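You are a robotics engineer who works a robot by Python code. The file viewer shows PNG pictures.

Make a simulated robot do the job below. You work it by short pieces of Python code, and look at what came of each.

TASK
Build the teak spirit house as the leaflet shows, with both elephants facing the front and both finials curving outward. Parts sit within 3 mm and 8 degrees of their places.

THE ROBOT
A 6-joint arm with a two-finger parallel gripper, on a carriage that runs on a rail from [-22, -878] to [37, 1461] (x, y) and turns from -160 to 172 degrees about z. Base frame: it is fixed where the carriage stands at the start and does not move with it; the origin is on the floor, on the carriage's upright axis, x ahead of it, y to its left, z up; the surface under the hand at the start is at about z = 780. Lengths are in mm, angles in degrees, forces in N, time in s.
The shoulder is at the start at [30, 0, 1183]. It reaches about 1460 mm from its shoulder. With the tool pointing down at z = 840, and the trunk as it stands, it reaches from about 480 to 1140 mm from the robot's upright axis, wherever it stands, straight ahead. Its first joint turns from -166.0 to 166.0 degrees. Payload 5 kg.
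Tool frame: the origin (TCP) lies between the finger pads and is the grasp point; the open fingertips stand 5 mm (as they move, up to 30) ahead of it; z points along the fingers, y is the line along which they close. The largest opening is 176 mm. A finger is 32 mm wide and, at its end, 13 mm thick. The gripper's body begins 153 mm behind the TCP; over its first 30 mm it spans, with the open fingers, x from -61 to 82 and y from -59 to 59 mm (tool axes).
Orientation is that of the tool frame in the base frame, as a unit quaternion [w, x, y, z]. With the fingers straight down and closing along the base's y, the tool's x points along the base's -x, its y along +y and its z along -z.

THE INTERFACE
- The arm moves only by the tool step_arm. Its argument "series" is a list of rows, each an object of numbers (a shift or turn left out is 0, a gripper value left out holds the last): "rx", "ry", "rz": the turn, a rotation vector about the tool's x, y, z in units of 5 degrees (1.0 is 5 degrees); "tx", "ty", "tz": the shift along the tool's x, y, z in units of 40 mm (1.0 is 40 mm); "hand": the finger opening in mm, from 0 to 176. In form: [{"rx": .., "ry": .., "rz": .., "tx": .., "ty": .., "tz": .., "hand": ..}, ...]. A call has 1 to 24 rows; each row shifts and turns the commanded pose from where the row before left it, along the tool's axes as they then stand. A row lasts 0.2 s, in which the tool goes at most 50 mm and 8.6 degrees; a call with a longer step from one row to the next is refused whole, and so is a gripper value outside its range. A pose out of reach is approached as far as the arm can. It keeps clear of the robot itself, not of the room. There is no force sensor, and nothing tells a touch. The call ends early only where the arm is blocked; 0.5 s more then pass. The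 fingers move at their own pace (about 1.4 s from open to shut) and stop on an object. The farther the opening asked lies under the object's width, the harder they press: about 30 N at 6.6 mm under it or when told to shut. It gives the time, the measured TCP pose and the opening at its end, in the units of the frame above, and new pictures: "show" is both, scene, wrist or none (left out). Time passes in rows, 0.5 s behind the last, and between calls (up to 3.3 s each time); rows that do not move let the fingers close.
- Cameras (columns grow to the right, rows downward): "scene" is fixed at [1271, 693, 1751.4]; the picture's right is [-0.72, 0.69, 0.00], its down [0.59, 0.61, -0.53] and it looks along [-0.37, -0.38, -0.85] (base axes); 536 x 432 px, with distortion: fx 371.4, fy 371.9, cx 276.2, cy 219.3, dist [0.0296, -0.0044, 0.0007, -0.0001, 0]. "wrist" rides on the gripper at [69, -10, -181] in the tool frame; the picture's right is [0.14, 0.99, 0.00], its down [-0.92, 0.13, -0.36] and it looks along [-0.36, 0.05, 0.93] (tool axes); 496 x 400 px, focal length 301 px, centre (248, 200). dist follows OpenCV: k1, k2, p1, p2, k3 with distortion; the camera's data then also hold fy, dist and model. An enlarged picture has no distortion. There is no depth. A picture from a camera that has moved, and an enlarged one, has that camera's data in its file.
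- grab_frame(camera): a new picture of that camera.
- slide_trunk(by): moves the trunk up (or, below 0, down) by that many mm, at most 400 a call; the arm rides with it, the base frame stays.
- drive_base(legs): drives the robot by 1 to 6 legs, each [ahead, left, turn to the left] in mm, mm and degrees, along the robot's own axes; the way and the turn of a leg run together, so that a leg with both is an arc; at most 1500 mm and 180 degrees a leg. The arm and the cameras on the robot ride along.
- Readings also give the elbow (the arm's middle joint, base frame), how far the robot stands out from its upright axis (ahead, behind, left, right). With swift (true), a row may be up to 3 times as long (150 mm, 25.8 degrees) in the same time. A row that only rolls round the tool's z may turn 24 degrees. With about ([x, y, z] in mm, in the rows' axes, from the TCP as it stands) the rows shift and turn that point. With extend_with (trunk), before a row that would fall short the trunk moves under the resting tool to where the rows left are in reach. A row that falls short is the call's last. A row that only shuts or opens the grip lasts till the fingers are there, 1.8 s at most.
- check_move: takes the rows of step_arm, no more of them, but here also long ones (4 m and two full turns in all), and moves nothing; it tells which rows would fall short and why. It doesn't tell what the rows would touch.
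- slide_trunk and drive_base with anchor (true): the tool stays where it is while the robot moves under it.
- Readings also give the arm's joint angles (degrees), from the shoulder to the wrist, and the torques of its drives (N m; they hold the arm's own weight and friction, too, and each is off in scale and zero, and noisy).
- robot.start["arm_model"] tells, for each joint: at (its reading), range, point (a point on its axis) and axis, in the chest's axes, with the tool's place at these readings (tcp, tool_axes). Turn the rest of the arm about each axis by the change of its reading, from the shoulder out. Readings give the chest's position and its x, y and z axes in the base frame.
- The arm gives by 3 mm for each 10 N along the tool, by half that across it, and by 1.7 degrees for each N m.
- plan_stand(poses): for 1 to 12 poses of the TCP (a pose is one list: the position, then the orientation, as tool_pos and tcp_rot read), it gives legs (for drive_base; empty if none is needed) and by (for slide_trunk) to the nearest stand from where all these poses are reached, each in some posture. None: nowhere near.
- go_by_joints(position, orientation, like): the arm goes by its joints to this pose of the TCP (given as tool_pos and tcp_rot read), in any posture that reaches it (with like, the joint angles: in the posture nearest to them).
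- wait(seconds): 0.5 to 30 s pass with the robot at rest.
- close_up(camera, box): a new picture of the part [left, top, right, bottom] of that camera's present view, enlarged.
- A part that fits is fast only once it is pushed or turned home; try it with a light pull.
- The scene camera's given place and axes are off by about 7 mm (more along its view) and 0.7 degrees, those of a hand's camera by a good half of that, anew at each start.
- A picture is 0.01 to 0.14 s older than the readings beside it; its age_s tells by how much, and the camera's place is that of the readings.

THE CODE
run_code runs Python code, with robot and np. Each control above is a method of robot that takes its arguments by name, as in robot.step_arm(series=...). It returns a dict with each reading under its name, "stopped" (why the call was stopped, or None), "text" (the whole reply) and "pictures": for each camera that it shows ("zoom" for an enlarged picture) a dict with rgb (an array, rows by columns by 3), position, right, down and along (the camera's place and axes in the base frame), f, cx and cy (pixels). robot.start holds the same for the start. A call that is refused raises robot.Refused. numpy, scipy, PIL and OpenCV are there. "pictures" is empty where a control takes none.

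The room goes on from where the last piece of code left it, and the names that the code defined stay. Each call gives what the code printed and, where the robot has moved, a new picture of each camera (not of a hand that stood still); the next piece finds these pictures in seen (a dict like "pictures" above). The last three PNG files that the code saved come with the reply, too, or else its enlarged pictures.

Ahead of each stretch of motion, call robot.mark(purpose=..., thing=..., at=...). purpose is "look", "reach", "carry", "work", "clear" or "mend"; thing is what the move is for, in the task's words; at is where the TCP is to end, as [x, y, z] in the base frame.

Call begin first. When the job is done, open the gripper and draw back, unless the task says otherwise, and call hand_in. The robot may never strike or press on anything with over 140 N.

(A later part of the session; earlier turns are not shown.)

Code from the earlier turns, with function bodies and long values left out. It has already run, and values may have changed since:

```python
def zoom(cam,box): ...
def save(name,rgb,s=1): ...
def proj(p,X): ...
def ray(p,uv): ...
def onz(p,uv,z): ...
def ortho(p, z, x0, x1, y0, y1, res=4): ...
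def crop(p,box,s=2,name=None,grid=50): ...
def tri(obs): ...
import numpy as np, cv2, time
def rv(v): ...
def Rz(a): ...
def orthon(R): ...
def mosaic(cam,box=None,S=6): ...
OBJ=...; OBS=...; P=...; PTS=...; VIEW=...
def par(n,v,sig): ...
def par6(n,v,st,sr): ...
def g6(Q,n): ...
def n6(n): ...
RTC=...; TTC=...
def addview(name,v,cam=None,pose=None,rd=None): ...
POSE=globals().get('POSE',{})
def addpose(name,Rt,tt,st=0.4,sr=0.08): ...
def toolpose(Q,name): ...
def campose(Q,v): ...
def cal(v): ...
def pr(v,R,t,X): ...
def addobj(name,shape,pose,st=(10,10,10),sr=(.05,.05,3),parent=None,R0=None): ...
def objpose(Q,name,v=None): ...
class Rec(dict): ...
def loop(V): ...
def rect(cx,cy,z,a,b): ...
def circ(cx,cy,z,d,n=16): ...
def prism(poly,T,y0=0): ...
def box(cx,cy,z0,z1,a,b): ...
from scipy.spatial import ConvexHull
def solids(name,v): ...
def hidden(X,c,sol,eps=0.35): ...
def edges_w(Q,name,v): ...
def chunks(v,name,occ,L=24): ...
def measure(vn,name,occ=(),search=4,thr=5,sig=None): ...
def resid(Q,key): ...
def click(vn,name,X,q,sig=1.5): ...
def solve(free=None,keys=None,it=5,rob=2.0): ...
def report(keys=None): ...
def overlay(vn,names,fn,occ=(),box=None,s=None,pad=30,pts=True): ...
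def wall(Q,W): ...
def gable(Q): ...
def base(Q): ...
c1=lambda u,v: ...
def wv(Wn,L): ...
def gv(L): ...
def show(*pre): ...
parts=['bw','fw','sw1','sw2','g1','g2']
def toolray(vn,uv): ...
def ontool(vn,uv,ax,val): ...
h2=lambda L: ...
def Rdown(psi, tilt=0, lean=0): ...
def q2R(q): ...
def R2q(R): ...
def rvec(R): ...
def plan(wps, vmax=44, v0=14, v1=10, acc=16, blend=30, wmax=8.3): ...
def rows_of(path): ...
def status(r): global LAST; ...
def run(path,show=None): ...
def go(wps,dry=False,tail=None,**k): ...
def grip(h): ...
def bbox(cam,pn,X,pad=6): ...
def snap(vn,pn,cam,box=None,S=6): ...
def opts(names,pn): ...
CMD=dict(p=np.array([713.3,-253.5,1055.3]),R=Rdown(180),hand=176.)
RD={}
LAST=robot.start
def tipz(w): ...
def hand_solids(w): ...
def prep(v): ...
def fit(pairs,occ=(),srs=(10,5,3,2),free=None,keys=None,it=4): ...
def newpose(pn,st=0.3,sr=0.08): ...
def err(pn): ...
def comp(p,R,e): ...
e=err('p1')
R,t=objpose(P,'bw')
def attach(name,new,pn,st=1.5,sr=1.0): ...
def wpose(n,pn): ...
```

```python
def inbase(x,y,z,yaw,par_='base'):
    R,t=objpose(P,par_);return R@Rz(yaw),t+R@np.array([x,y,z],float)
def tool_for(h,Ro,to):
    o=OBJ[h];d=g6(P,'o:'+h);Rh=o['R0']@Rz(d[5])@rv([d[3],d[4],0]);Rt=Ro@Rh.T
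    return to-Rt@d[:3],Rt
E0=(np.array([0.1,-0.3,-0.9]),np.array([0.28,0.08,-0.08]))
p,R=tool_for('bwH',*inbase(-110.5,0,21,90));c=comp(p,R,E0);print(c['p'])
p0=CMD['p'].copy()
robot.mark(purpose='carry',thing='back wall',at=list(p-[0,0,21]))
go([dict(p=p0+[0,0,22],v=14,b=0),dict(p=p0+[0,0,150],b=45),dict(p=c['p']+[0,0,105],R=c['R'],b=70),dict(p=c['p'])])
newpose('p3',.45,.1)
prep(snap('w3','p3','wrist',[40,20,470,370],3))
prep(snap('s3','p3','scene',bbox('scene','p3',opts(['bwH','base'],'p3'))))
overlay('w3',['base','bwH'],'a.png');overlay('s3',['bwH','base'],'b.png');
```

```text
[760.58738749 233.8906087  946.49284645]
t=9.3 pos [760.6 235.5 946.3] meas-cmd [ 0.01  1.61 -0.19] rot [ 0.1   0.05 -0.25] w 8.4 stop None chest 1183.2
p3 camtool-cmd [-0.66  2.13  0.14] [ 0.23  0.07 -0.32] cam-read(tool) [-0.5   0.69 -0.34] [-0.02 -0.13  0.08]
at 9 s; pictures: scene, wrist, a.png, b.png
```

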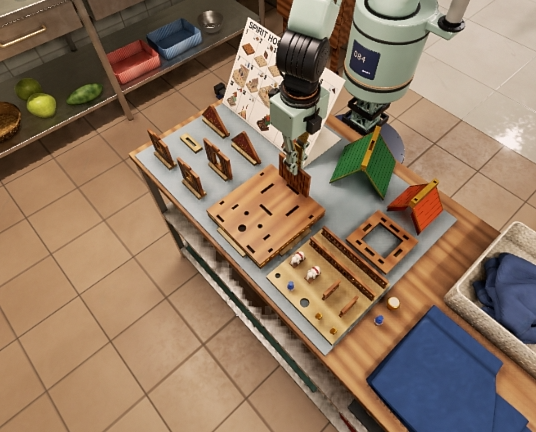

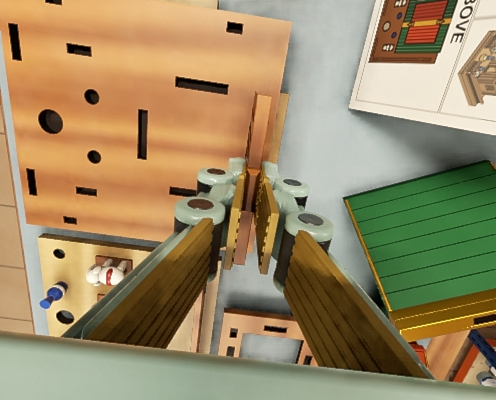

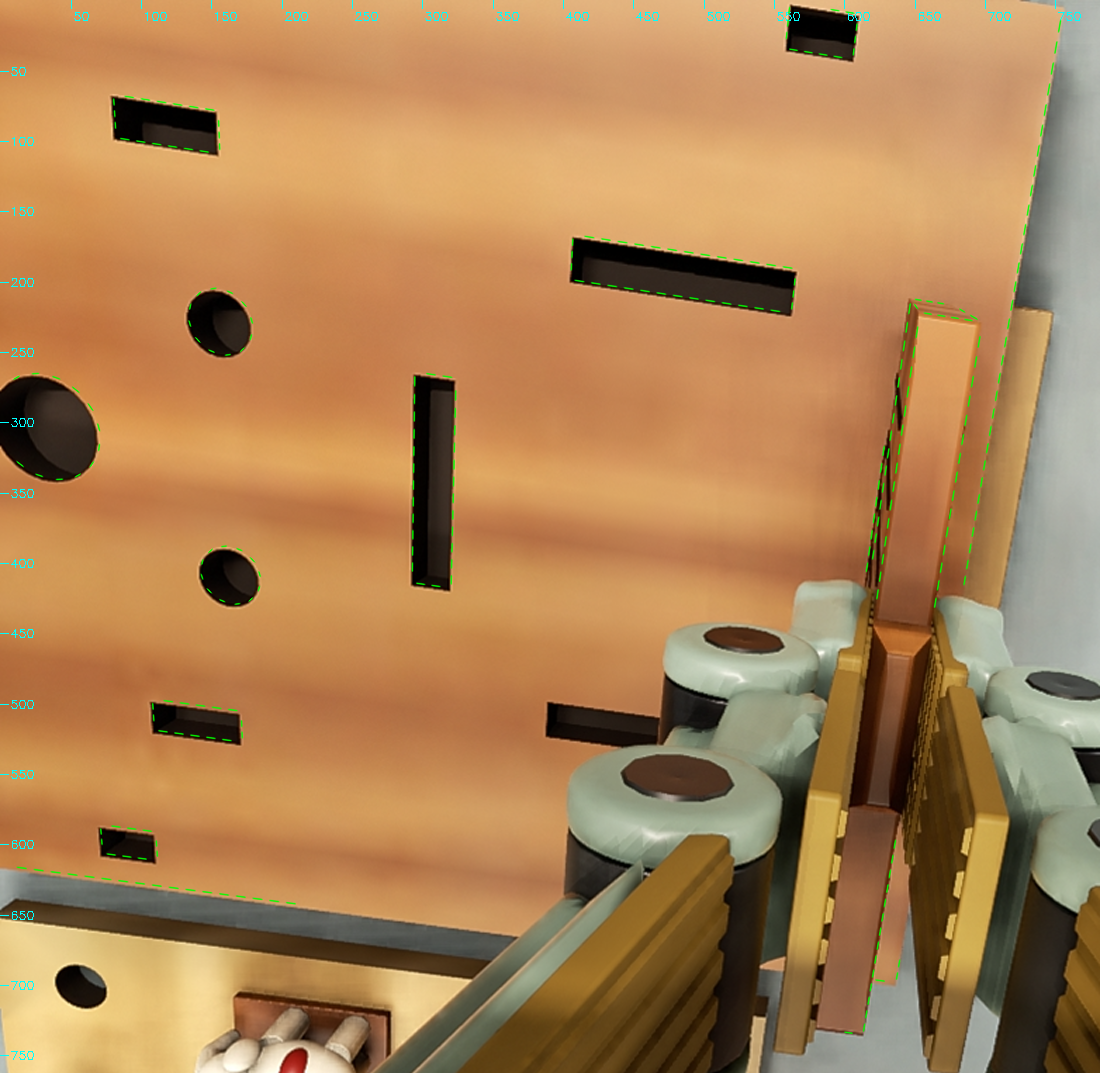

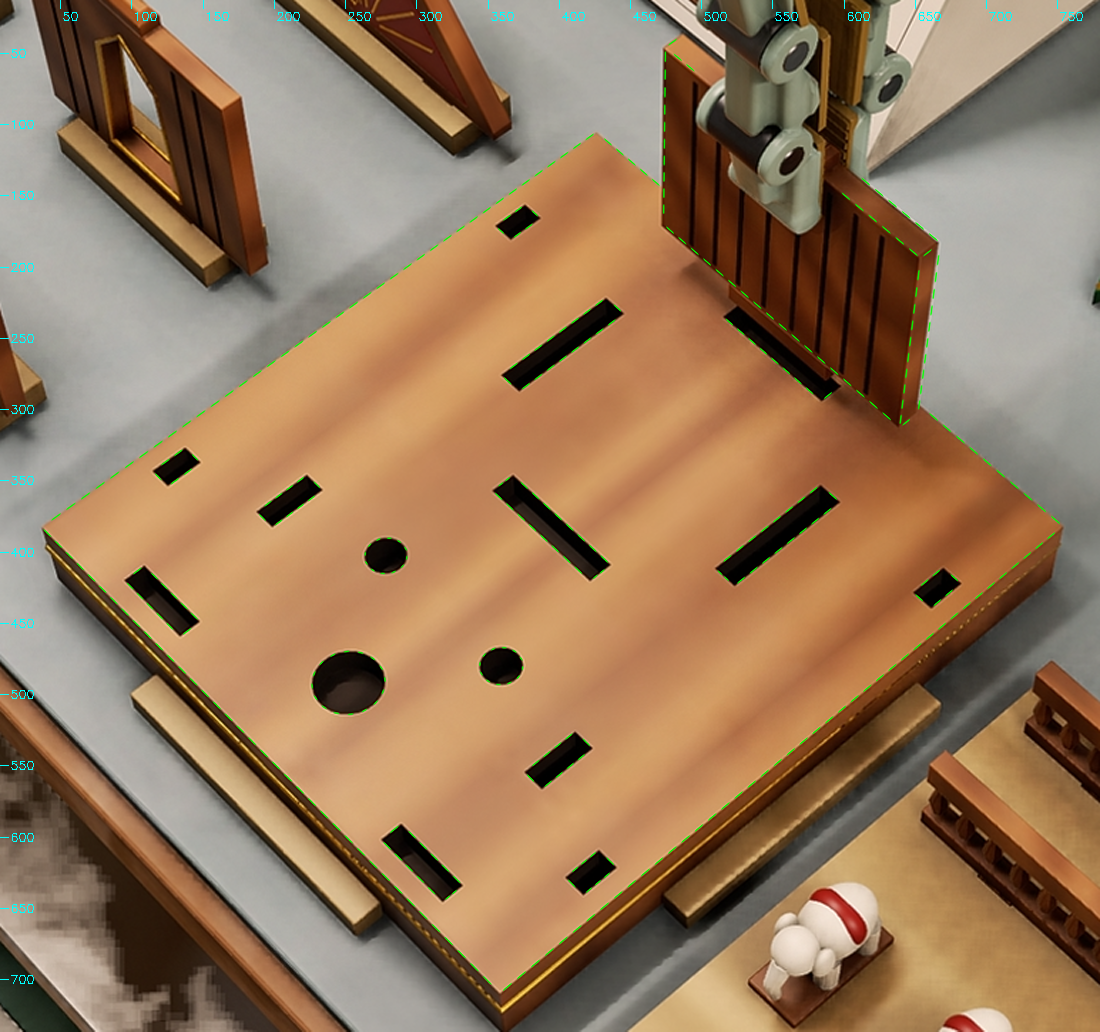

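```python
def reattach(h,new,st=.5,sr=.4):
    o=OBJ[h];addobj(new,o['shape'],g6(P,'o:'+h),st,sr,parent='tool',R0=o['R0'])
def rel(h,pn,Ro,to):
    R,t=objpose(P,h,dict(pose=pn));Rb=objpose(P,'base')[0]
    return (Rb.T@(t-to)).round(2),(Rb.T@rvec(R@Ro.T)).round(2)
reattach('bwH','bwH2')
fit([('w3','base'),('w3','bwH2'),('s3','bwH2'),('s3','base')],['bwH2'],srs=(6,3,2))
report([k for k in OBS if k[0] in('w3','s3')]);show('scene','wrist','p:p0','p:p1','p:p2','p:p3','o:base','o:bwH','o:bwH2');print(err('p1'),err('p2'),err('p3'),sep='\n')
print(rel('bwH2','p3',*inbase(-110.5,0,0,90)))
overlay('s3',['bwH2','base'],'b.png',box=[450,130,690,340]);crop(VIEW['s3'],[490,170,630,310],7,'a.png');
```

```text
('w3', 'base') 121 med 0.10 in 1.00
('w3', 'bwH2') 33 med 0.61 in 0.91
('s3', 'bwH2') 35 med 0.23 in 0.94
('s3', 'base') 184 med 0.06 in 1.00
scene [ -5.85 -11.11  -6.57  -0.63   0.13   0.32] +- [0.86 0.88 0.84 0.04 0.04 0.04]
wrist [-3.5  -0.16 -1.51  0.08 -0.27 -0.44] +- [0.25 0.22 0.51 0.05 0.05 0.03]
p:p0 [-0.38  0.35 -0.46 -0.01 -0.06  0.07] +- [0.3  0.27 0.27 0.05 0.05 0.04]
p:p1 [ 0.21  0.37  0.81  0.05 -0.08 -0.03] +- [0.25 0.24 0.24 0.05 0.06 0.04]
p:p2 [ 0.01 -0.51 -0.08 -0.04  0.    0.05] +- [0.25 0.24 0.24 0.07 0.06 0.05]
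p:p3 [ 0.17 -0.51 -0.34  0.04  0.07  0.04] +- [0.34 0.28 0.32 0.07 0.07 0.05]
o:base [870.99 230.28 821.71  -0.03   0.02  -1.38] +- [0.35 0.31 0.57 0.04 0.03 0.05]
o:bwH [  0.93   0.31 103.1    0.04   0.11  -0.22] +- [0.26 0.14 0.55 0.09 0.12 0.08]
o:bwH2 [  0.75  -0.17 102.65  -0.21   0.22  -0.1 ] +- [0.23 0.14 0.46 0.09 0.11 0.08]
(array([-0.17818936, -0.6274487 , -1.11356548]), array([ 0.34749682,  0.13597377, -0.01859218]))
(array([ 0.27659434,  0.40330743, -0.49143946]), array([ 0.22433095, -0.04200609, -0.16078294]))
(array([-0.15171503,  1.35423493, -0.36420673]), array([ 0.20812189,  0.13284192, -0.24258624]))
(array([ 0.16,  1.45, 21.74]), array([-0.15, -0.12, -0.02]))
at 9 s; pictures: b.png, a.png
```

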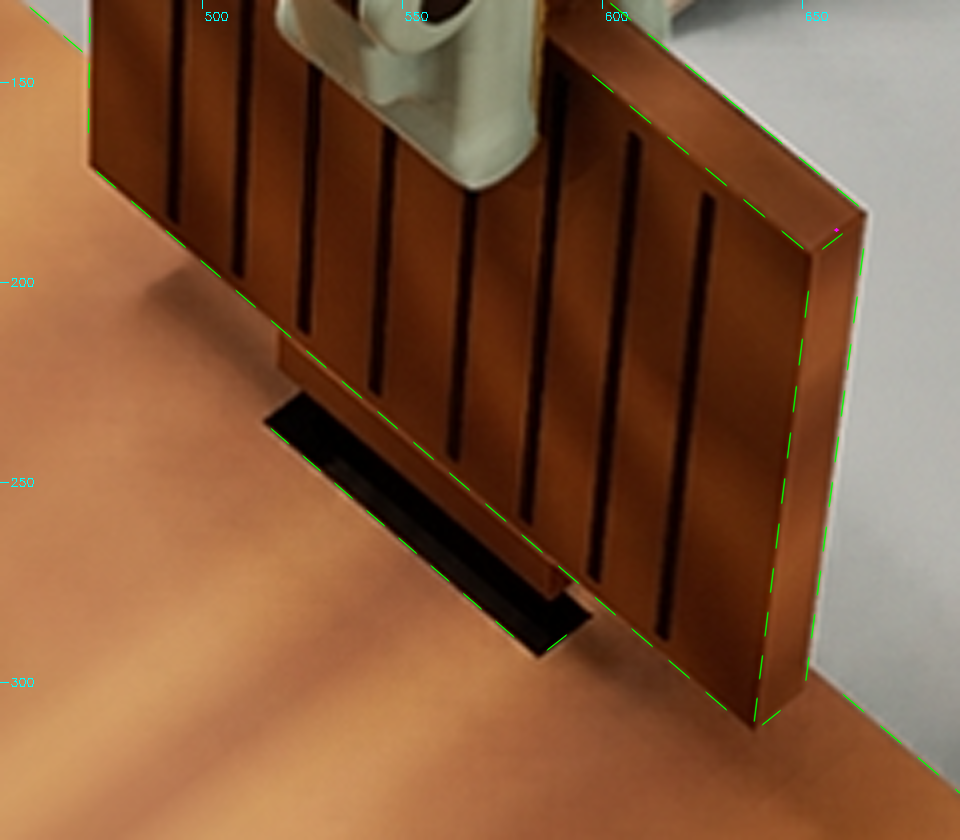

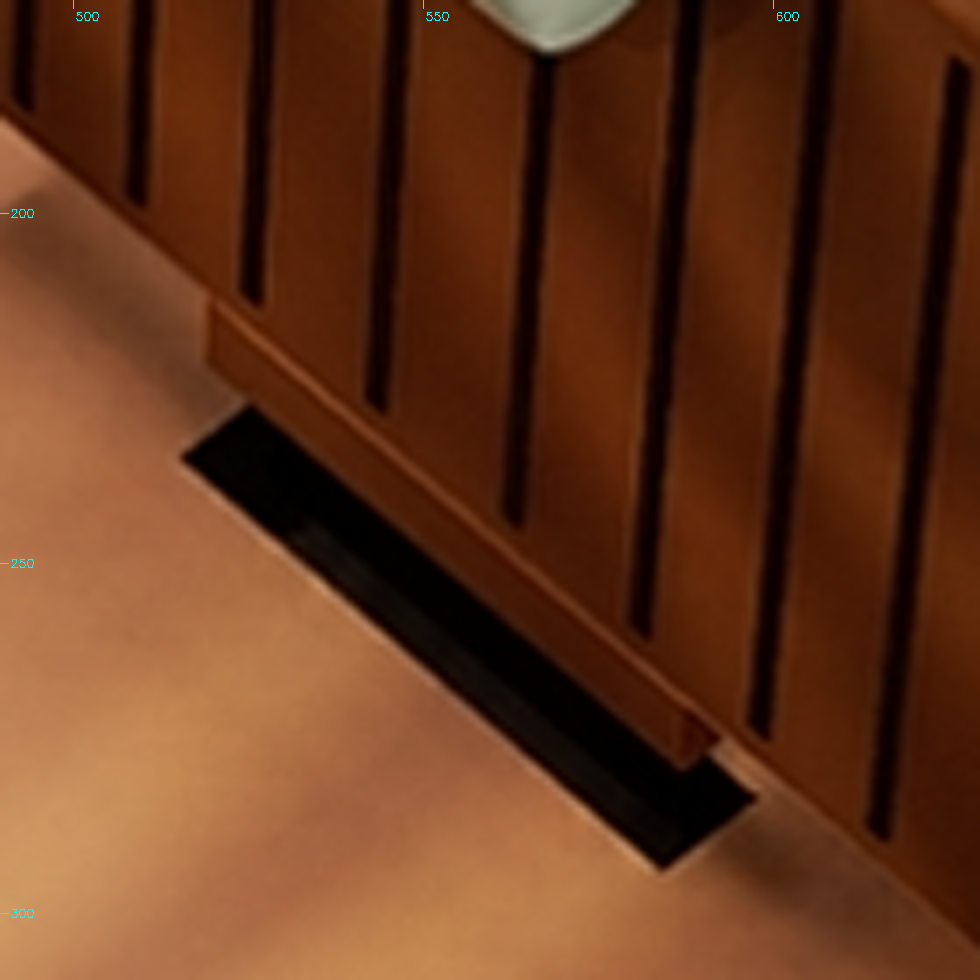

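```python
def aim(h,pn,Ro,to):
    p,R=tool_for(h,Ro,to);return comp(p,R,err(pn))
c=aim('bwH2','p3',*inbase(-110.5,0,0,90));print(c['p'],CMD['p'])
robot.mark(purpose='work',thing='back wall',at=list(c['p']))
go([dict(p=c['p']+[0,0,14],R=c['R'],v=8,b=2),dict(p=c['p']+[0,0,-4],v=6)],v1=6)
newpose('p4',.45,.1);print(RD['p3']['tq'],RD['p4']['tq'])
def check(h,new,pn,Ro,to,others=('base',),wbox=(40,20,470,370),occ=(),S=3,st=.6,sr=.5,img=True,srs=(6,3,2),sbox=None):
    reattach(h,new,st,sr);wv,sv='w'+pn[1:],'s'+pn[1:]
    prep(snap(wv,pn,'wrist',wbox,S));prep(snap(sv,pn,'scene',sbox or bbox('scene',pn,opts([new],pn),10)))
    pairs=[(wv,o) for o in others]+[(wv,new),(sv,new)]+[(sv,o) for o in others]
    fr=lambda n:n.startswith('p:'+pn+'.') or n.startswith('o:'+new+'.')
    al=list(others)+[new]+list(occ)
    fit(pairs[:len(others)],al,srs=srs[:1],free=fr,keys=pairs[:len(others)])
    fit(pairs,al,srs=srs,free=fr,keys=pairs)
    report([k for k in pairs if k in OBS]);show('p:'+pn,'o:'+new);print('err',*[x.round(2) for x in err(pn)]);print('REL',*rel(new,pn,Ro,to))
    if img: overlay(wv,al,'a.png');overlay(sv,al,'b.png')
check('bwH2','bwH3','p4',*inbase(-110.5,0,0,90))
```

```text
[760.58649512 232.15856179 924.75451102] [760.58738749 233.8906087  946.49284645]
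t=10.6 pos [761.7 234.1 925.1] meas-cmd [1.11 1.94 4.35] rot [-0.13 -0.14 -0.27] w 8.4 stop None chest 1183.4
p4 camtool-cmd [1.16 0.07 3.01] [-0.05 -0.19 -0.42] cam-read(tool) [ 1.86 -0.09  1.34] [ 0.04 -0.08  0.15]
[-3.76, -68.12, 7.05, -17.53, -0.08, 0.24, -0.53] [-1.83, -58.74, 7.62, -14.36, -0.33, 0.22, -0.59]
('w4', 'base') 106 med 0.07 in 1.00
('w4', 'bwH3') 34 med 0.45 in 1.00
('s4', 'bwH3') 33 med 0.25 in 0.97
('s4', 'base') 31 med 0.09 in 1.00
p:p4 [-1.56  0.29  0.07  0.04  0.14  0.04] +- [0.12 0.11 0.2  0.05 0.06 0.03]
o:bwH3 [  0.75  -0.2  102.7   -0.26   0.21  -0.08] +- [0.13 0.11 0.21 0.07 0.1  0.07]
err [-0.42  1.29  3.75] [-0.05 -0.03 -0.3 ]
REL [ 0.06 -0.52  0.07] [-0.25 -0.22 -0.04]
at 11 s; pictures: scene, wrist, a.png, b.png
```

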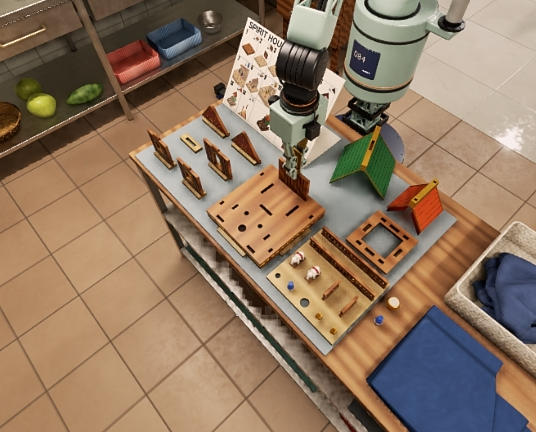

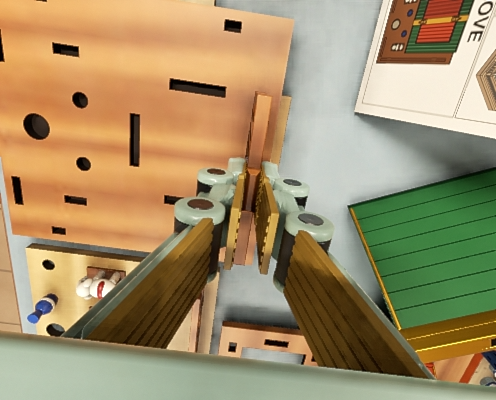

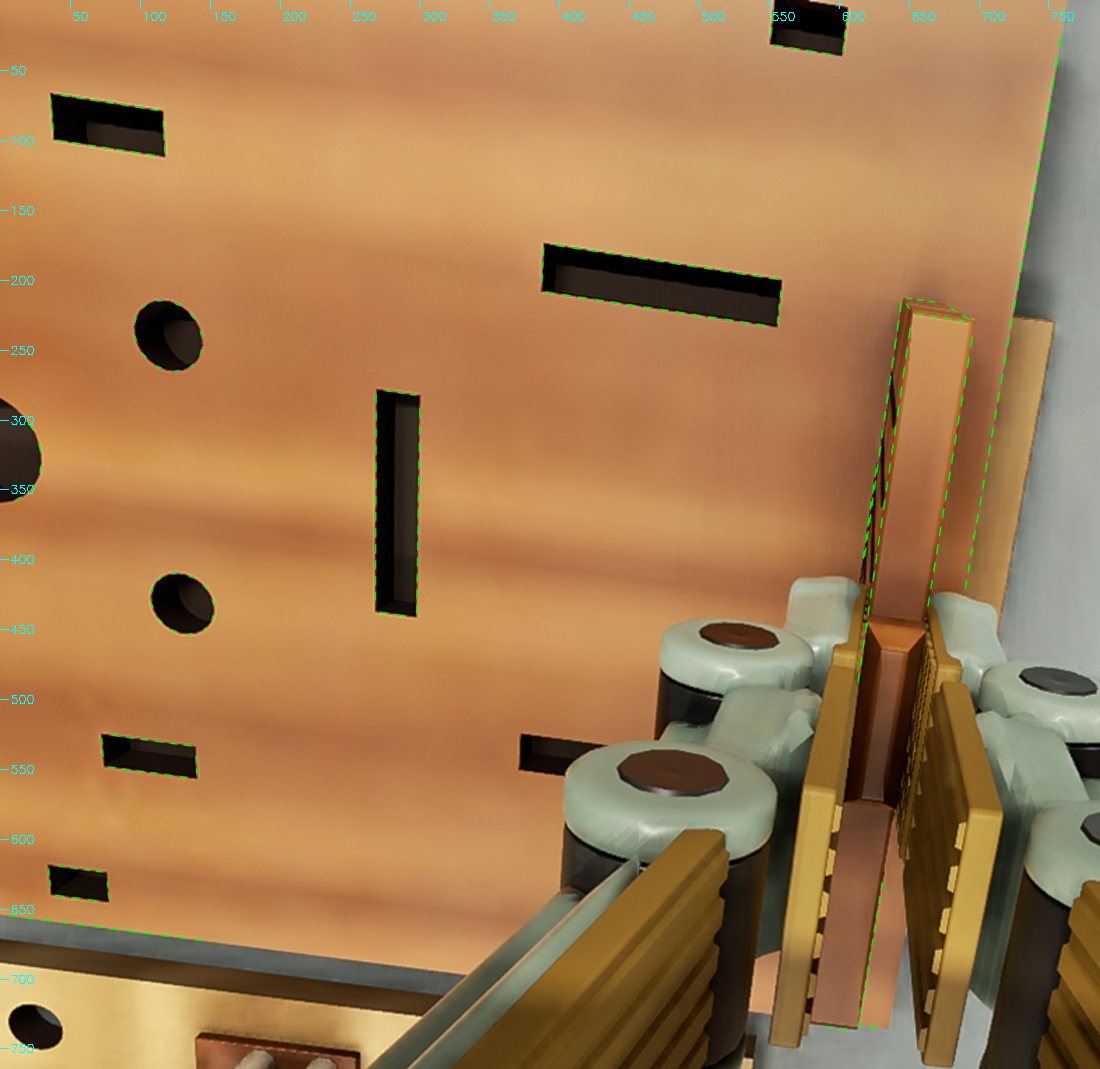

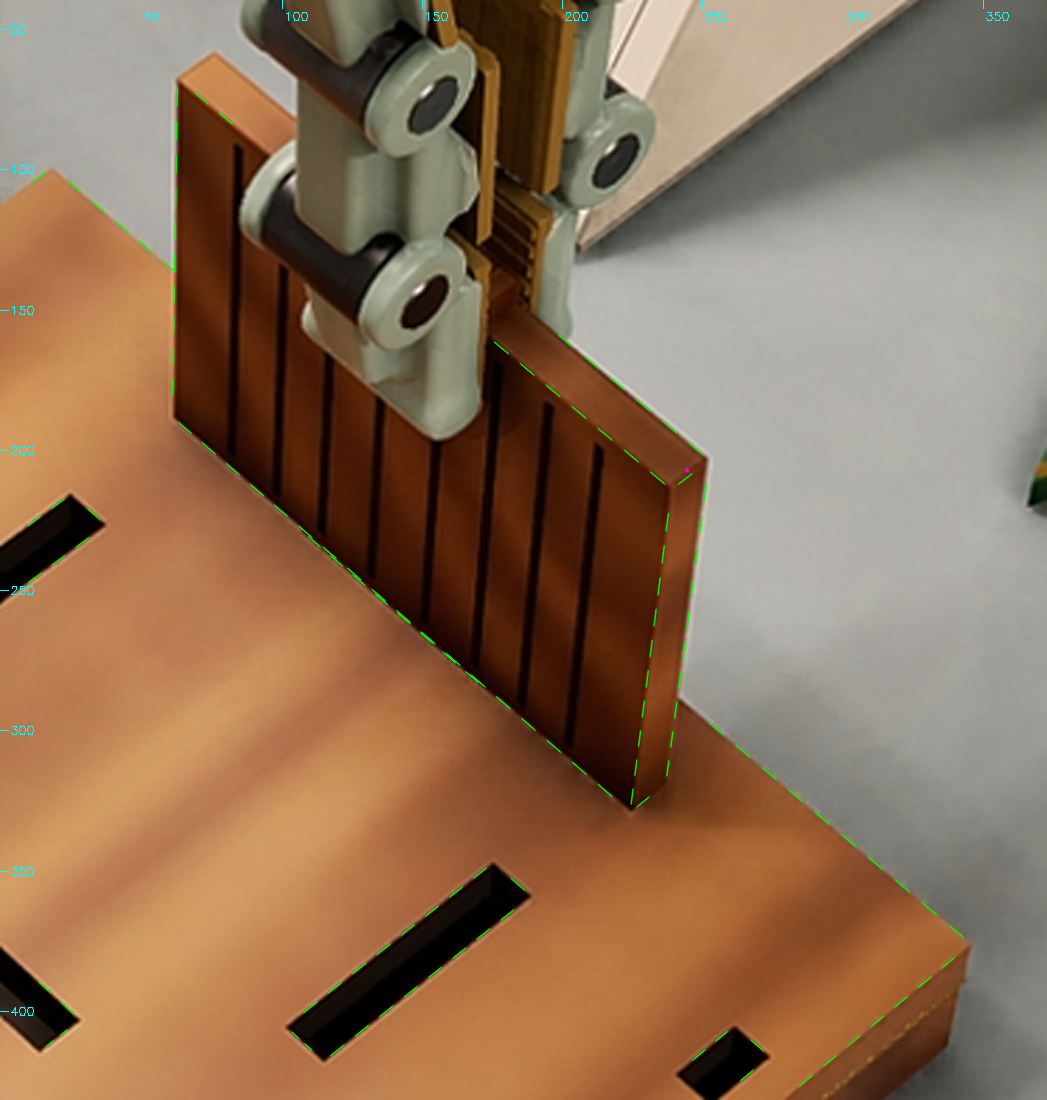

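```python
go([dict(p=c['p']+[0,0,1.8],v=8)])
newpose('p5',.7,.12);print(RD['p5']['tq'])
check('bwH3','bwH4','p5',*inbase(-110.5,0,0,90),img=False)
```

```text
t=11.3 pos [759.7 232.4 927.2] meas-cmd [-0.89  0.24  0.65] rot [ 0.27 -0.07 -0.27] w 8.4 stop None chest 1183.1
p5 camtool-cmd [-0.68  0.72  1.91] [ 0.6  -0.1  -0.45] cam-read(tool) [-0.49 -0.2  -1.27] [ 0.02 -0.32  0.19]
[-2.72, -67.35, 7.48, -16.53, -0.41, 0.63, -0.53]
('w5', 'base') 111 med 0.07 in 1.00
('w5', 'bwH4') 35 med 0.46 in 1.00
('s5', 'bwH4') 35 med 0.25 in 0.97
('s5', 'base') 31 med 0.07 in 1.00
p:p5 [ 0.41 -0.54 -0.48  0.04  0.04  0.07] +- [0.13 0.12 0.23 0.05 0.07 0.03]
o:bwH4 [  0.4   -0.22 102.57  -0.22  -0.02  -0.1 ] +- [0.14 0.11 0.26 0.07 0.1  0.07]
err [-0.37 -0.05  0.8 ] [ 0.48 -0.04 -0.3 ]
REL [ 0.17 -0.58  3.04] [ 0.51 -0.17 -0.06]
at 11 s; pictures: scene, wrist, 129_zoom.png, 130_zoom.png, 131_zoom.png
```

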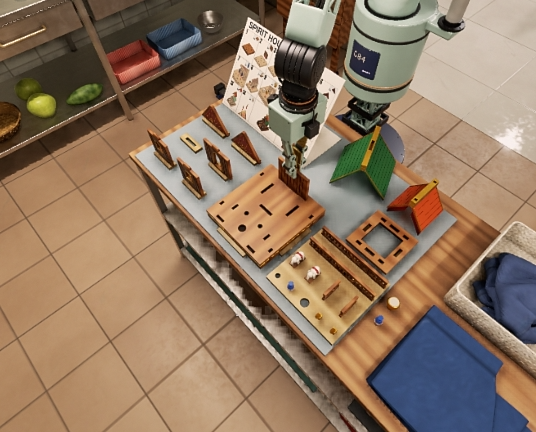

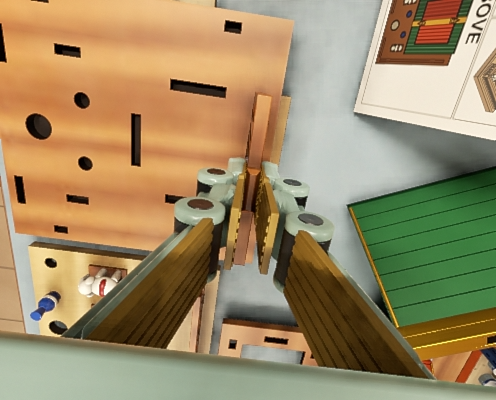

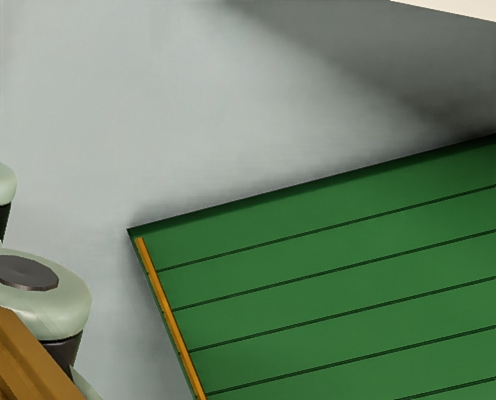

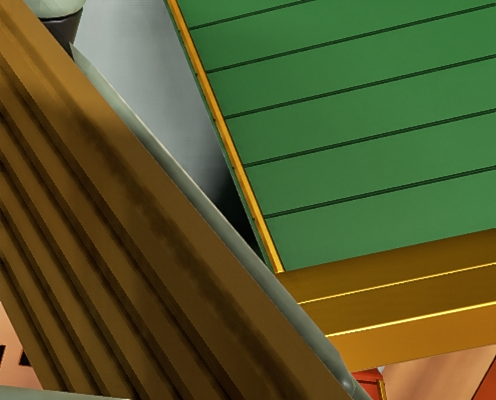

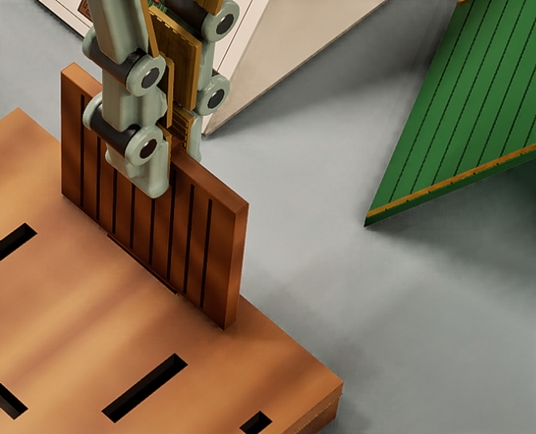

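```python
robot.mark(purpose='work',thing='back wall',at=list(c['p']))
cp=c['p']+[0,0.7,0]
go([dict(p=cp+[0,0,14],v=10)])
go([dict(p=cp+[0,0,-9],v=7)],v1=6)
newpose('p6',.7,.12);print(RD['p6']['tq'])
check('bwH4','bwH5','p6',*inbase(-110.5,0,0,90),img=False)
overlay('s6',['bwH5','base'],'b.png');
```

```text
t=12.2 pos [760.5 234.  938.2] meas-cmd [-0.09  1.14 -0.55] rot [ 0.03 -0.14 -0.43] w 8.4 stop None chest 1183.2
t=13.1 pos [759.6 234.1 925.2] meas-cmd [-0.99  1.24  9.45] rot [ 0.11 -0.23 -0.43] w 8.4 stop None chest 1182.2
p6 camtool-cmd [-0.85  1.01  9.4 ] [ 0.09 -0.08 -0.37] cam-read(tool) [ 0.22 -0.15  0.05] [-0.15  0.02 -0.06]
[-2.4, -49.33, 7.39, -10.28, 0.02, 0.32, -0.59]
('w6', 'base') 112 med 0.08 in 1.00
('w6', 'bwH5') 34 med 0.42 in 1.00
('s6', 'bwH5') 35 med 0.18 in 0.97
('s6', 'base') 29 med 0.19 in 1.00
p:p6 [ 0.84 -0.66 -0.67  0.03  0.04  0.13] +- [0.13 0.12 0.23 0.05 0.07 0.03]
o:bwH5 [  0.92  -0.05 102.37  -0.1    0.35  -0.16] +- [0.14 0.11 0.26 0.07 0.1  0.07]
err [-0.07  0.47  8.75] [ 0.12 -0.11 -0.27]
REL [ 0.4 -0.5  0.4] [-0.21 -0.13 -0.09]
at 13 s; pictures: scene, wrist, b.png
```

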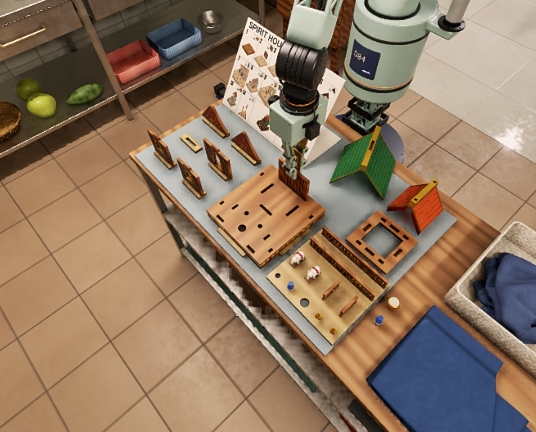

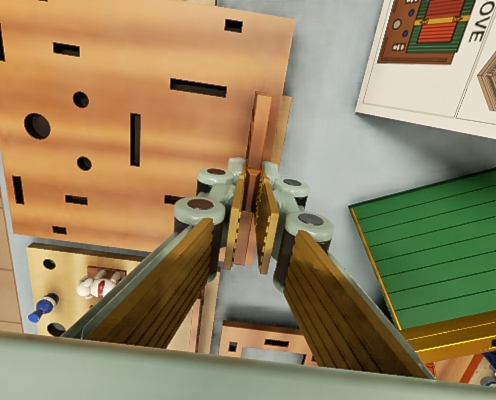

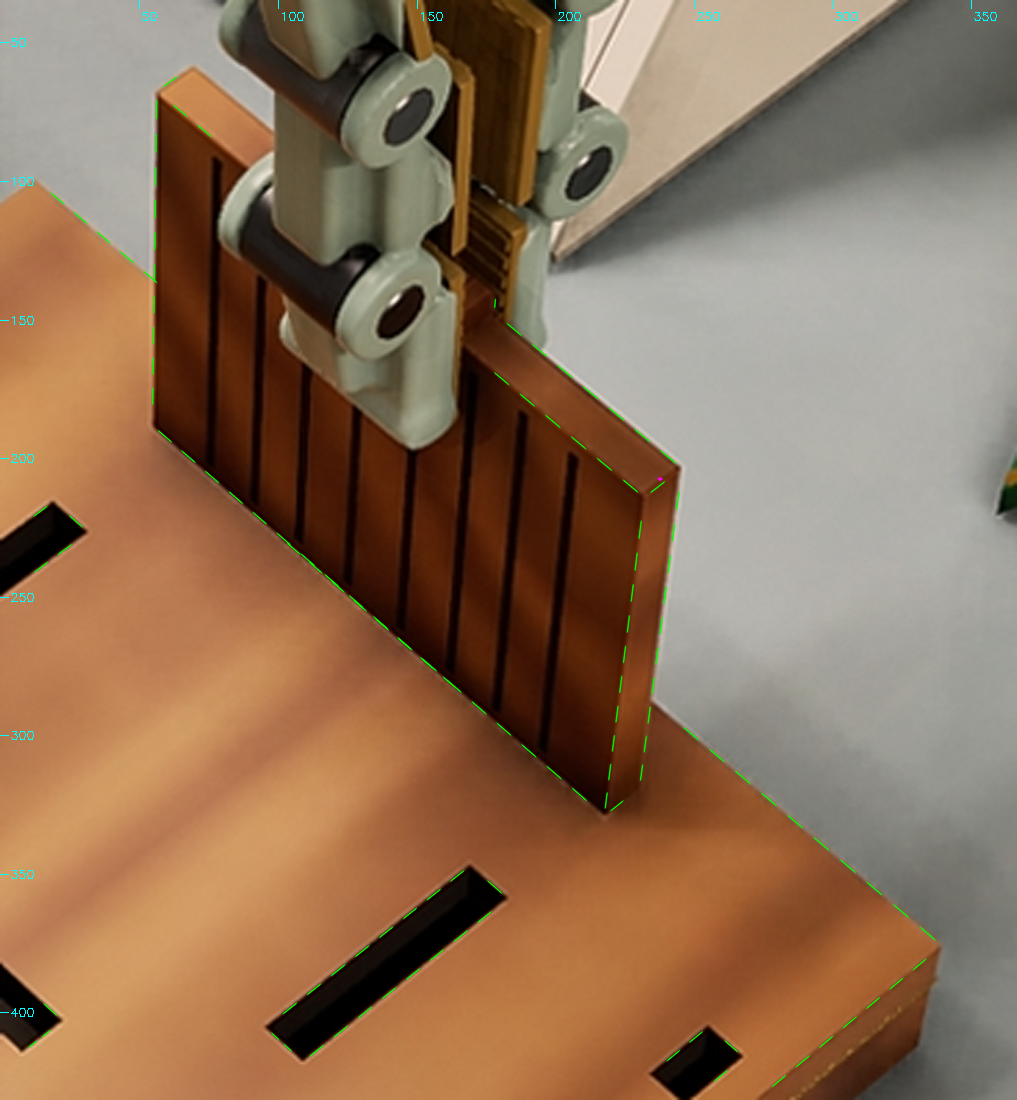

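```python
go([dict(p=cp+[0,0,0.8],v=7)],v1=4)
newpose('p7',.7,.12);print(RD['p7']['tq'])
check('bwH5','bwH6','p7',*inbase(-110.5,0,0,90),img=False)
overlay('s7',['bwH6','base'],'b.png');
```

```text
t=13.7 pos [759.9 234.  925.2] meas-cmd [-0.69  1.14 -0.35] rot [ 0.19  0.02 -0.43] w 8.4 stop None chest 1182.3
p7 camtool-cmd [-0.26  1.13 -0.72] [ 0.16 -0.08 -0.35] cam-read(tool) [ 0.   -0.43  0.37] [ 0.1   0.03 -0.08]
[-2.98, -69.78, 7.67, -16.17, -0.01, 0.51, -0.56]
('w7', 'base') 111 med 0.08 in 1.00
('w7', 'bwH6') 34 med 0.38 in 0.97
('s7', 'bwH6') 34 med 0.23 in 0.97
('s7', 'base') 31 med 0.06 in 1.00
p:p7 [ 0.64 -0.67 -0.54 -0.    0.05  0.14] +- [0.13 0.12 0.23 0.05 0.07 0.03]
o:bwH6 [  1.01  -0.01 102.37  -0.08   0.43  -0.13] +- [0.14 0.11 0.27 0.07 0.1  0.07]
err [ 0.17  0.47 -1.07] [ 0.17  0.01 -0.25]
REL [ 0.38 -0.5   0.37] [-0.24  0.01 -0.04]
at 14 s; pictures: scene, wrist, b.png
```

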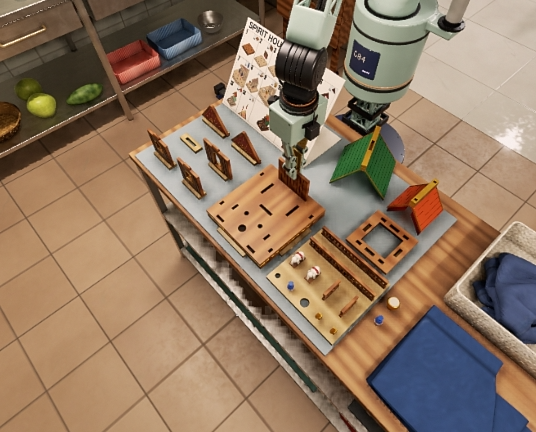

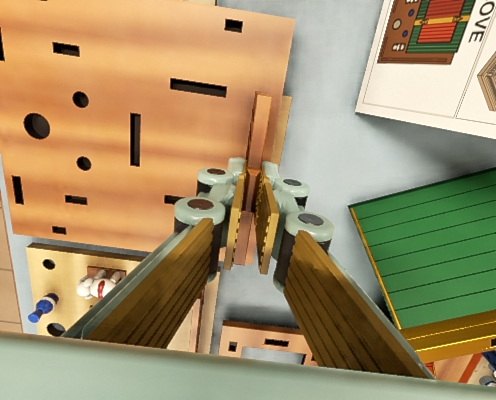

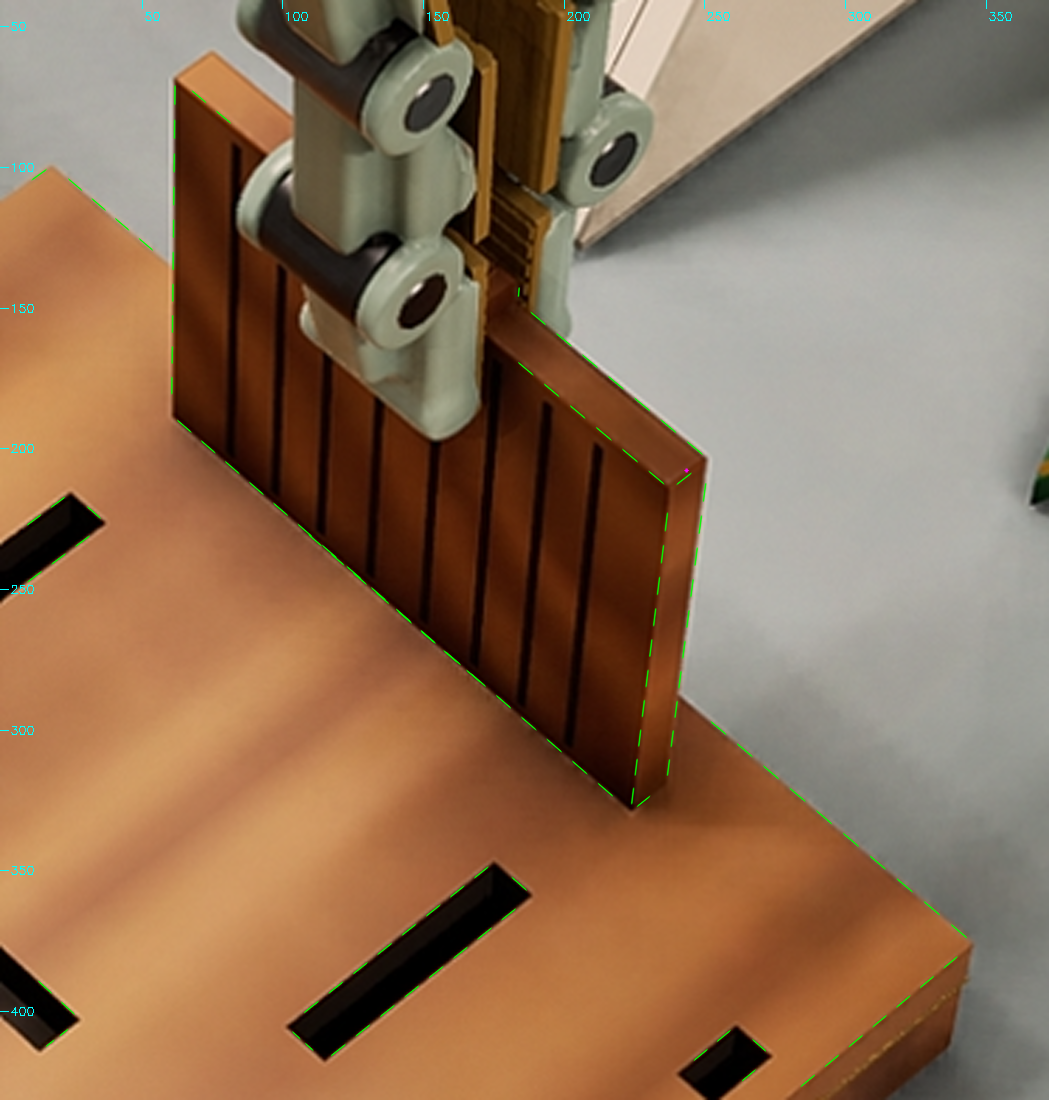

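```python
go([dict(p=cp+[0,0,2.3],v=7)],v1=4)
newpose('p8',.7,.12);print(RD['p8']['tq'])
check('bwH6','bwH7','p8',*inbase(-110.5,0,0,90),img=False)
overlay('s8',['bwH7','base'],'b.png');
```

```text
t=14.2 pos [761.3 233.5 928.5] meas-cmd [0.71 0.64 1.45] rot [ 0.03 -0.14 -0.43] w 8.4 stop None chest 1182.5
p8 camtool-cmd [-1.24  0.73  1.53] [ 0.13 -0.15 -0.35] cam-read(tool) [-0.03  1.95 -0.1 ] [ 0.   -0.1  -0.08]
[-3.34, -66.38, 7.59, -16.43, 0.23, 0.31, -0.6]
('w8', 'base') 110 med 0.07 in 1.00
('w8', 'bwH7') 35 med 0.44 in 0.97
('s8', 'bwH7') 34 med 0.26 in 0.97
('s8', 'base') 31 med 0.08 in 1.00
p:p8 [ 0.16 -0.12 -0.3   0.04  0.06  0.1 ] +- [0.14 0.12 0.22 0.05 0.07 0.03]
o:bwH7 [  0.95  -0.06 102.57  -0.13   0.37  -0.1 ] +- [0.13 0.11 0.21 0.07 0.1  0.07]
err [-0.1   0.57  1.19] [ 0.12 -0.08 -0.29]
REL [ 0.33 -0.44  3.94] [-0.24 -0.13 -0.05]
at 14 s; pictures: scene, wrist, b.png
```

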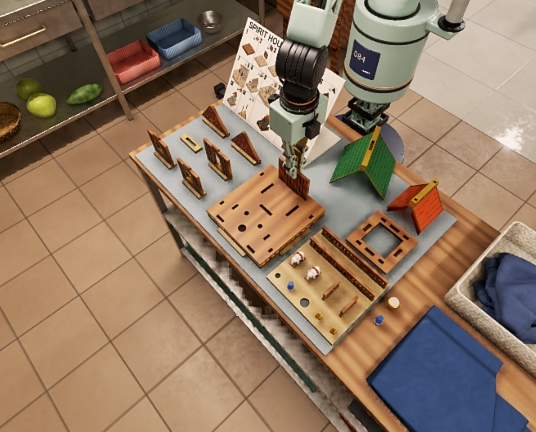

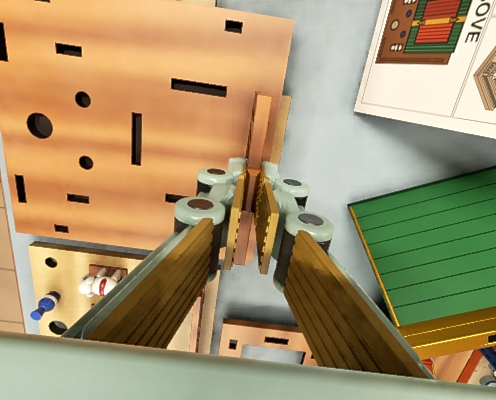

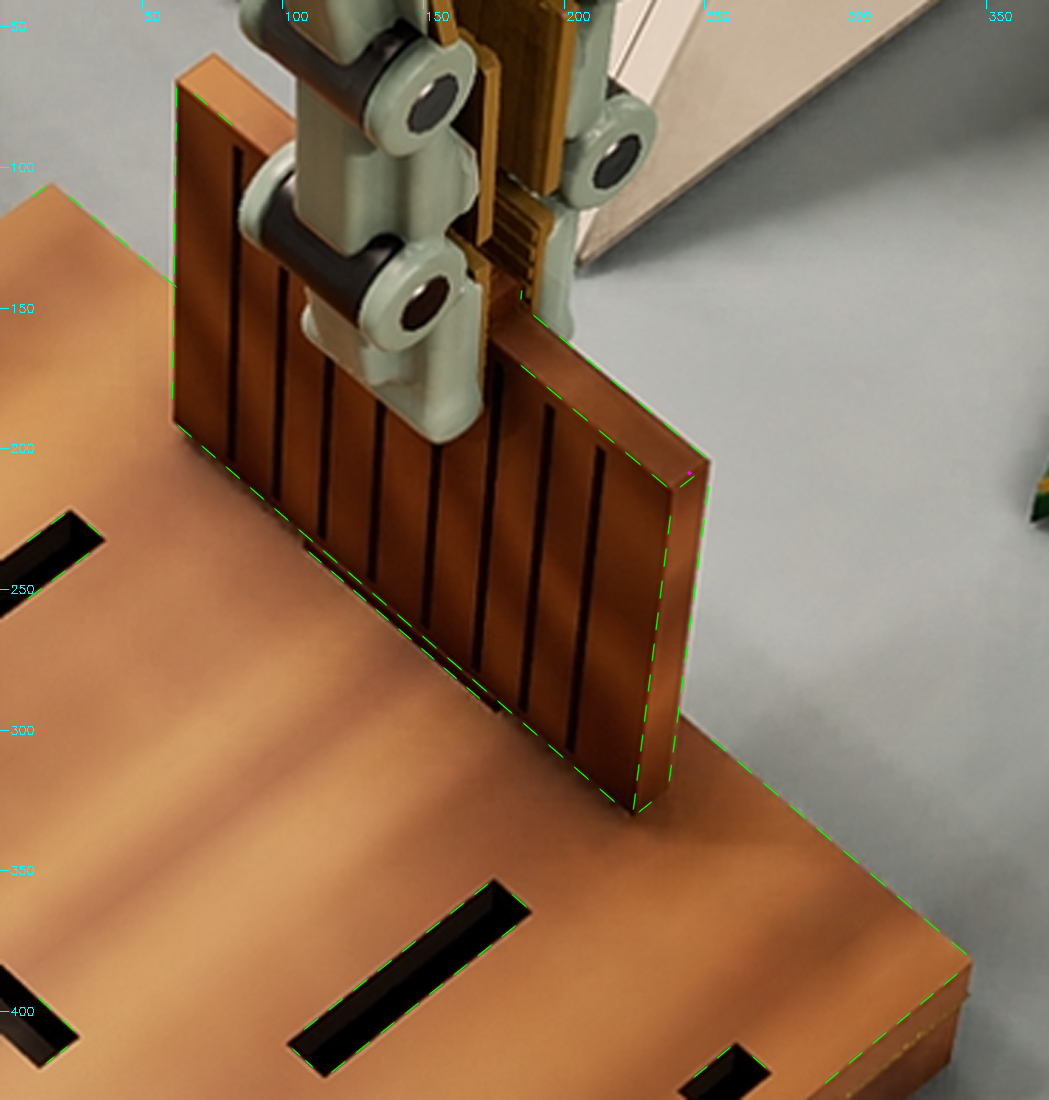

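```python
go([dict(p=cp+[0,0,14],v=10)])
go([dict(p=cp+[0,0,-8],v=7)],v1=6)
print(LAST['joint torques'])
go([dict(p=cp+[0,0,-0.3],v=7)],v1=4)
newpose('p9',.7,.12);print(RD['p9']['tq'])
check('bwH7','bwH8','p9',*inbase(-110.5,0,0,90),img=False)
overlay('s9',['bwH8','base'],'b.png');
```

```text
t=15.0 pos [760.7 233.2 940.1] meas-cmd [0.11 0.34 1.35] rot [ 0.11 -0.23 -0.43] w 8.4 stop None chest 1182.5
t=16.1 pos [760.3 233.  924.5] meas-cmd [-0.29  0.14  7.75] rot [ 0.19  0.02 -0.43] w 8.4 stop None chest 1184.4
[-1.16, -50.46, 7.25, -9.78, -0.79, 0.09, -0.41]
t=17.0 pos [760.3 232.3 925.4] meas-cmd [-0.29 -0.56  0.95] rot [ 0.35  0.01 -0.27] w 8.4 stop None chest 1183.1
p9 camtool-cmd [-1.03  0.89  1.55] [ 0.46 -0.11 -0.46] cam-read(tool) [-1.44  0.78 -0.59] [ 0.12 -0.11  0.19]
[-2.87, -67.73, 7.11, -16.08, -1.02, 0.33, -0.38]
('w9', 'base') 111 med 0.09 in 1.00
('w9', 'bwH8') 34 med 0.41 in 0.97
('s9', 'bwH8') 34 med 0.31 in 0.97
('s9', 'base') 31 med 0.10 in 1.00
p:p9 [ 0.45 -0.04 -0.82  0.01 -0.02  0.08] +- [0.13 0.12 0.23 0.05 0.07 0.03]
o:bwH8 [  1.01  -0.05 102.25  -0.13   0.48  -0.1 ] +- [0.14 0.11 0.27 0.07 0.1  0.07]
err [-0.21  0.13  0.42] [ 0.42 -0.07 -0.29]
REL [ 0.18 -0.41  0.88] [-0.05 -0.12 -0.05]
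at 17 s; pictures: scene, wrist, b.png
```

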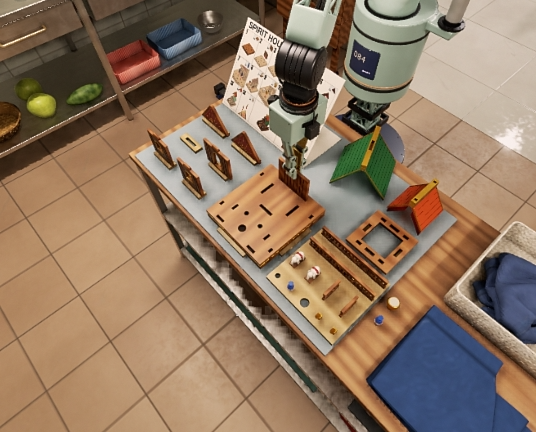

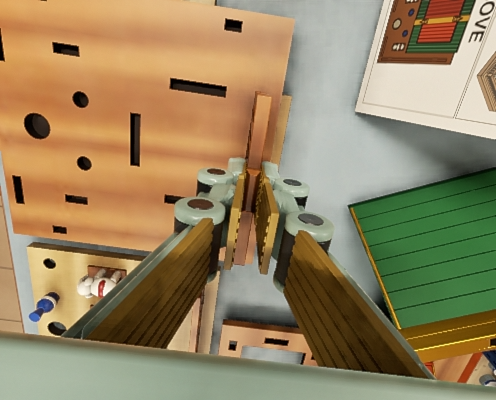

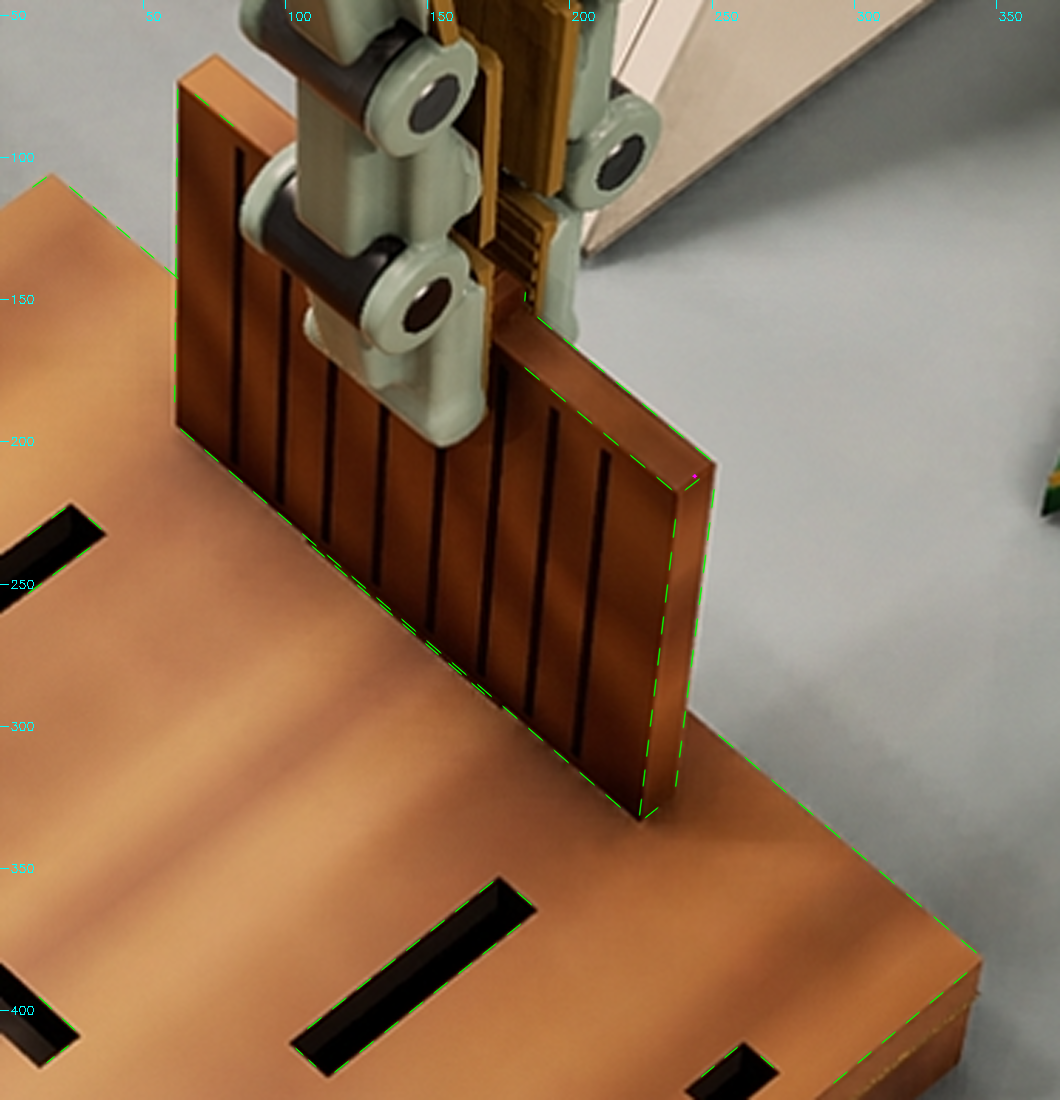

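```python
for k in list(OBS):
    if k[0][1:] in('5','6','7','8','9'): OBS.pop(k)
solve(it=4);show('scene','wrist','o:base','o:sw1','o:sw2','o:fw')
E0=(np.array([0,0.2,-0.4]),np.array([0.25,0.0,-0.2]))
def placed(name,shape,x,y,z,yaw,parent='base',st=.4,sr=(.4,.4,.4)):
    addobj(name,shape,[x,y,z,0,0,yaw],st,sr,parent=parent)
placed('BW','wb',-110.5,0,0,90)
robot.mark(purpose='clear',thing='back wall',at=list(cp+[0,0,55]))
run([(cp+[0,0,-2.5],CMD['R'],0),(cp+[0,0,-2.5],CMD['R'],34)])
R,t=objpose(P,'sw2');g=comp(t+[0,0,102],Rdown(P['o:sw2.5']+180),E0);p0=CMD['p'].copy()
robot.mark(purpose='reach',thing='side wall',at=list(g['p']))
go([dict(p=p0+[0,0,80],b=30,v=30),dict(p=g['p']+[0,0,85],R=g['R'],b=40),dict(p=g['p'],v=26)],tail=[0])
```

```text
scene [ -4.9  -11.47  -6.65  -0.63   0.15   0.37] +- [0.77 0.82 0.75 0.04 0.04 0.04]
wrist [-3.49 -0.15 -1.55  0.07 -0.28 -0.43] +- [0.24 0.2  0.4  0.05 0.05 0.03]
o:base [871.57 230.18 821.77  -0.03   0.01  -1.43] +- [0.28 0.29 0.46 0.04 0.03 0.04]
o:sw1 [ 961.67 -162.36  799.57   -0.01   -0.01   88.57] +- [0.25 0.29 0.46 0.04 0.04 0.07]
o:sw2 [965.64  -2.44 799.71  -0.     0.    88.53] +- [0.23 0.32 0.46 0.04 0.05 0.09]
o:fw [860.7    0.29 799.75   0.    -0.01  88.5 ] +- [0.23 0.28 0.46 0.04 0.05 0.06]
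t=17.8 pos [759.  232.6 922. ] meas-cmd [-1.59 -0.26 -0.25] rot [-0.13  0.02  0.05] w 34.0 stop None chest 1183.2
t=21.9 pos [964.8  -1.9 902. ] meas-cmd [-0.84  0.74 -0.11] rot [-0.07  0.    0.14] w 8.7 stop None chest 1183.2
at 22 s; pictures: scene, wrist
```

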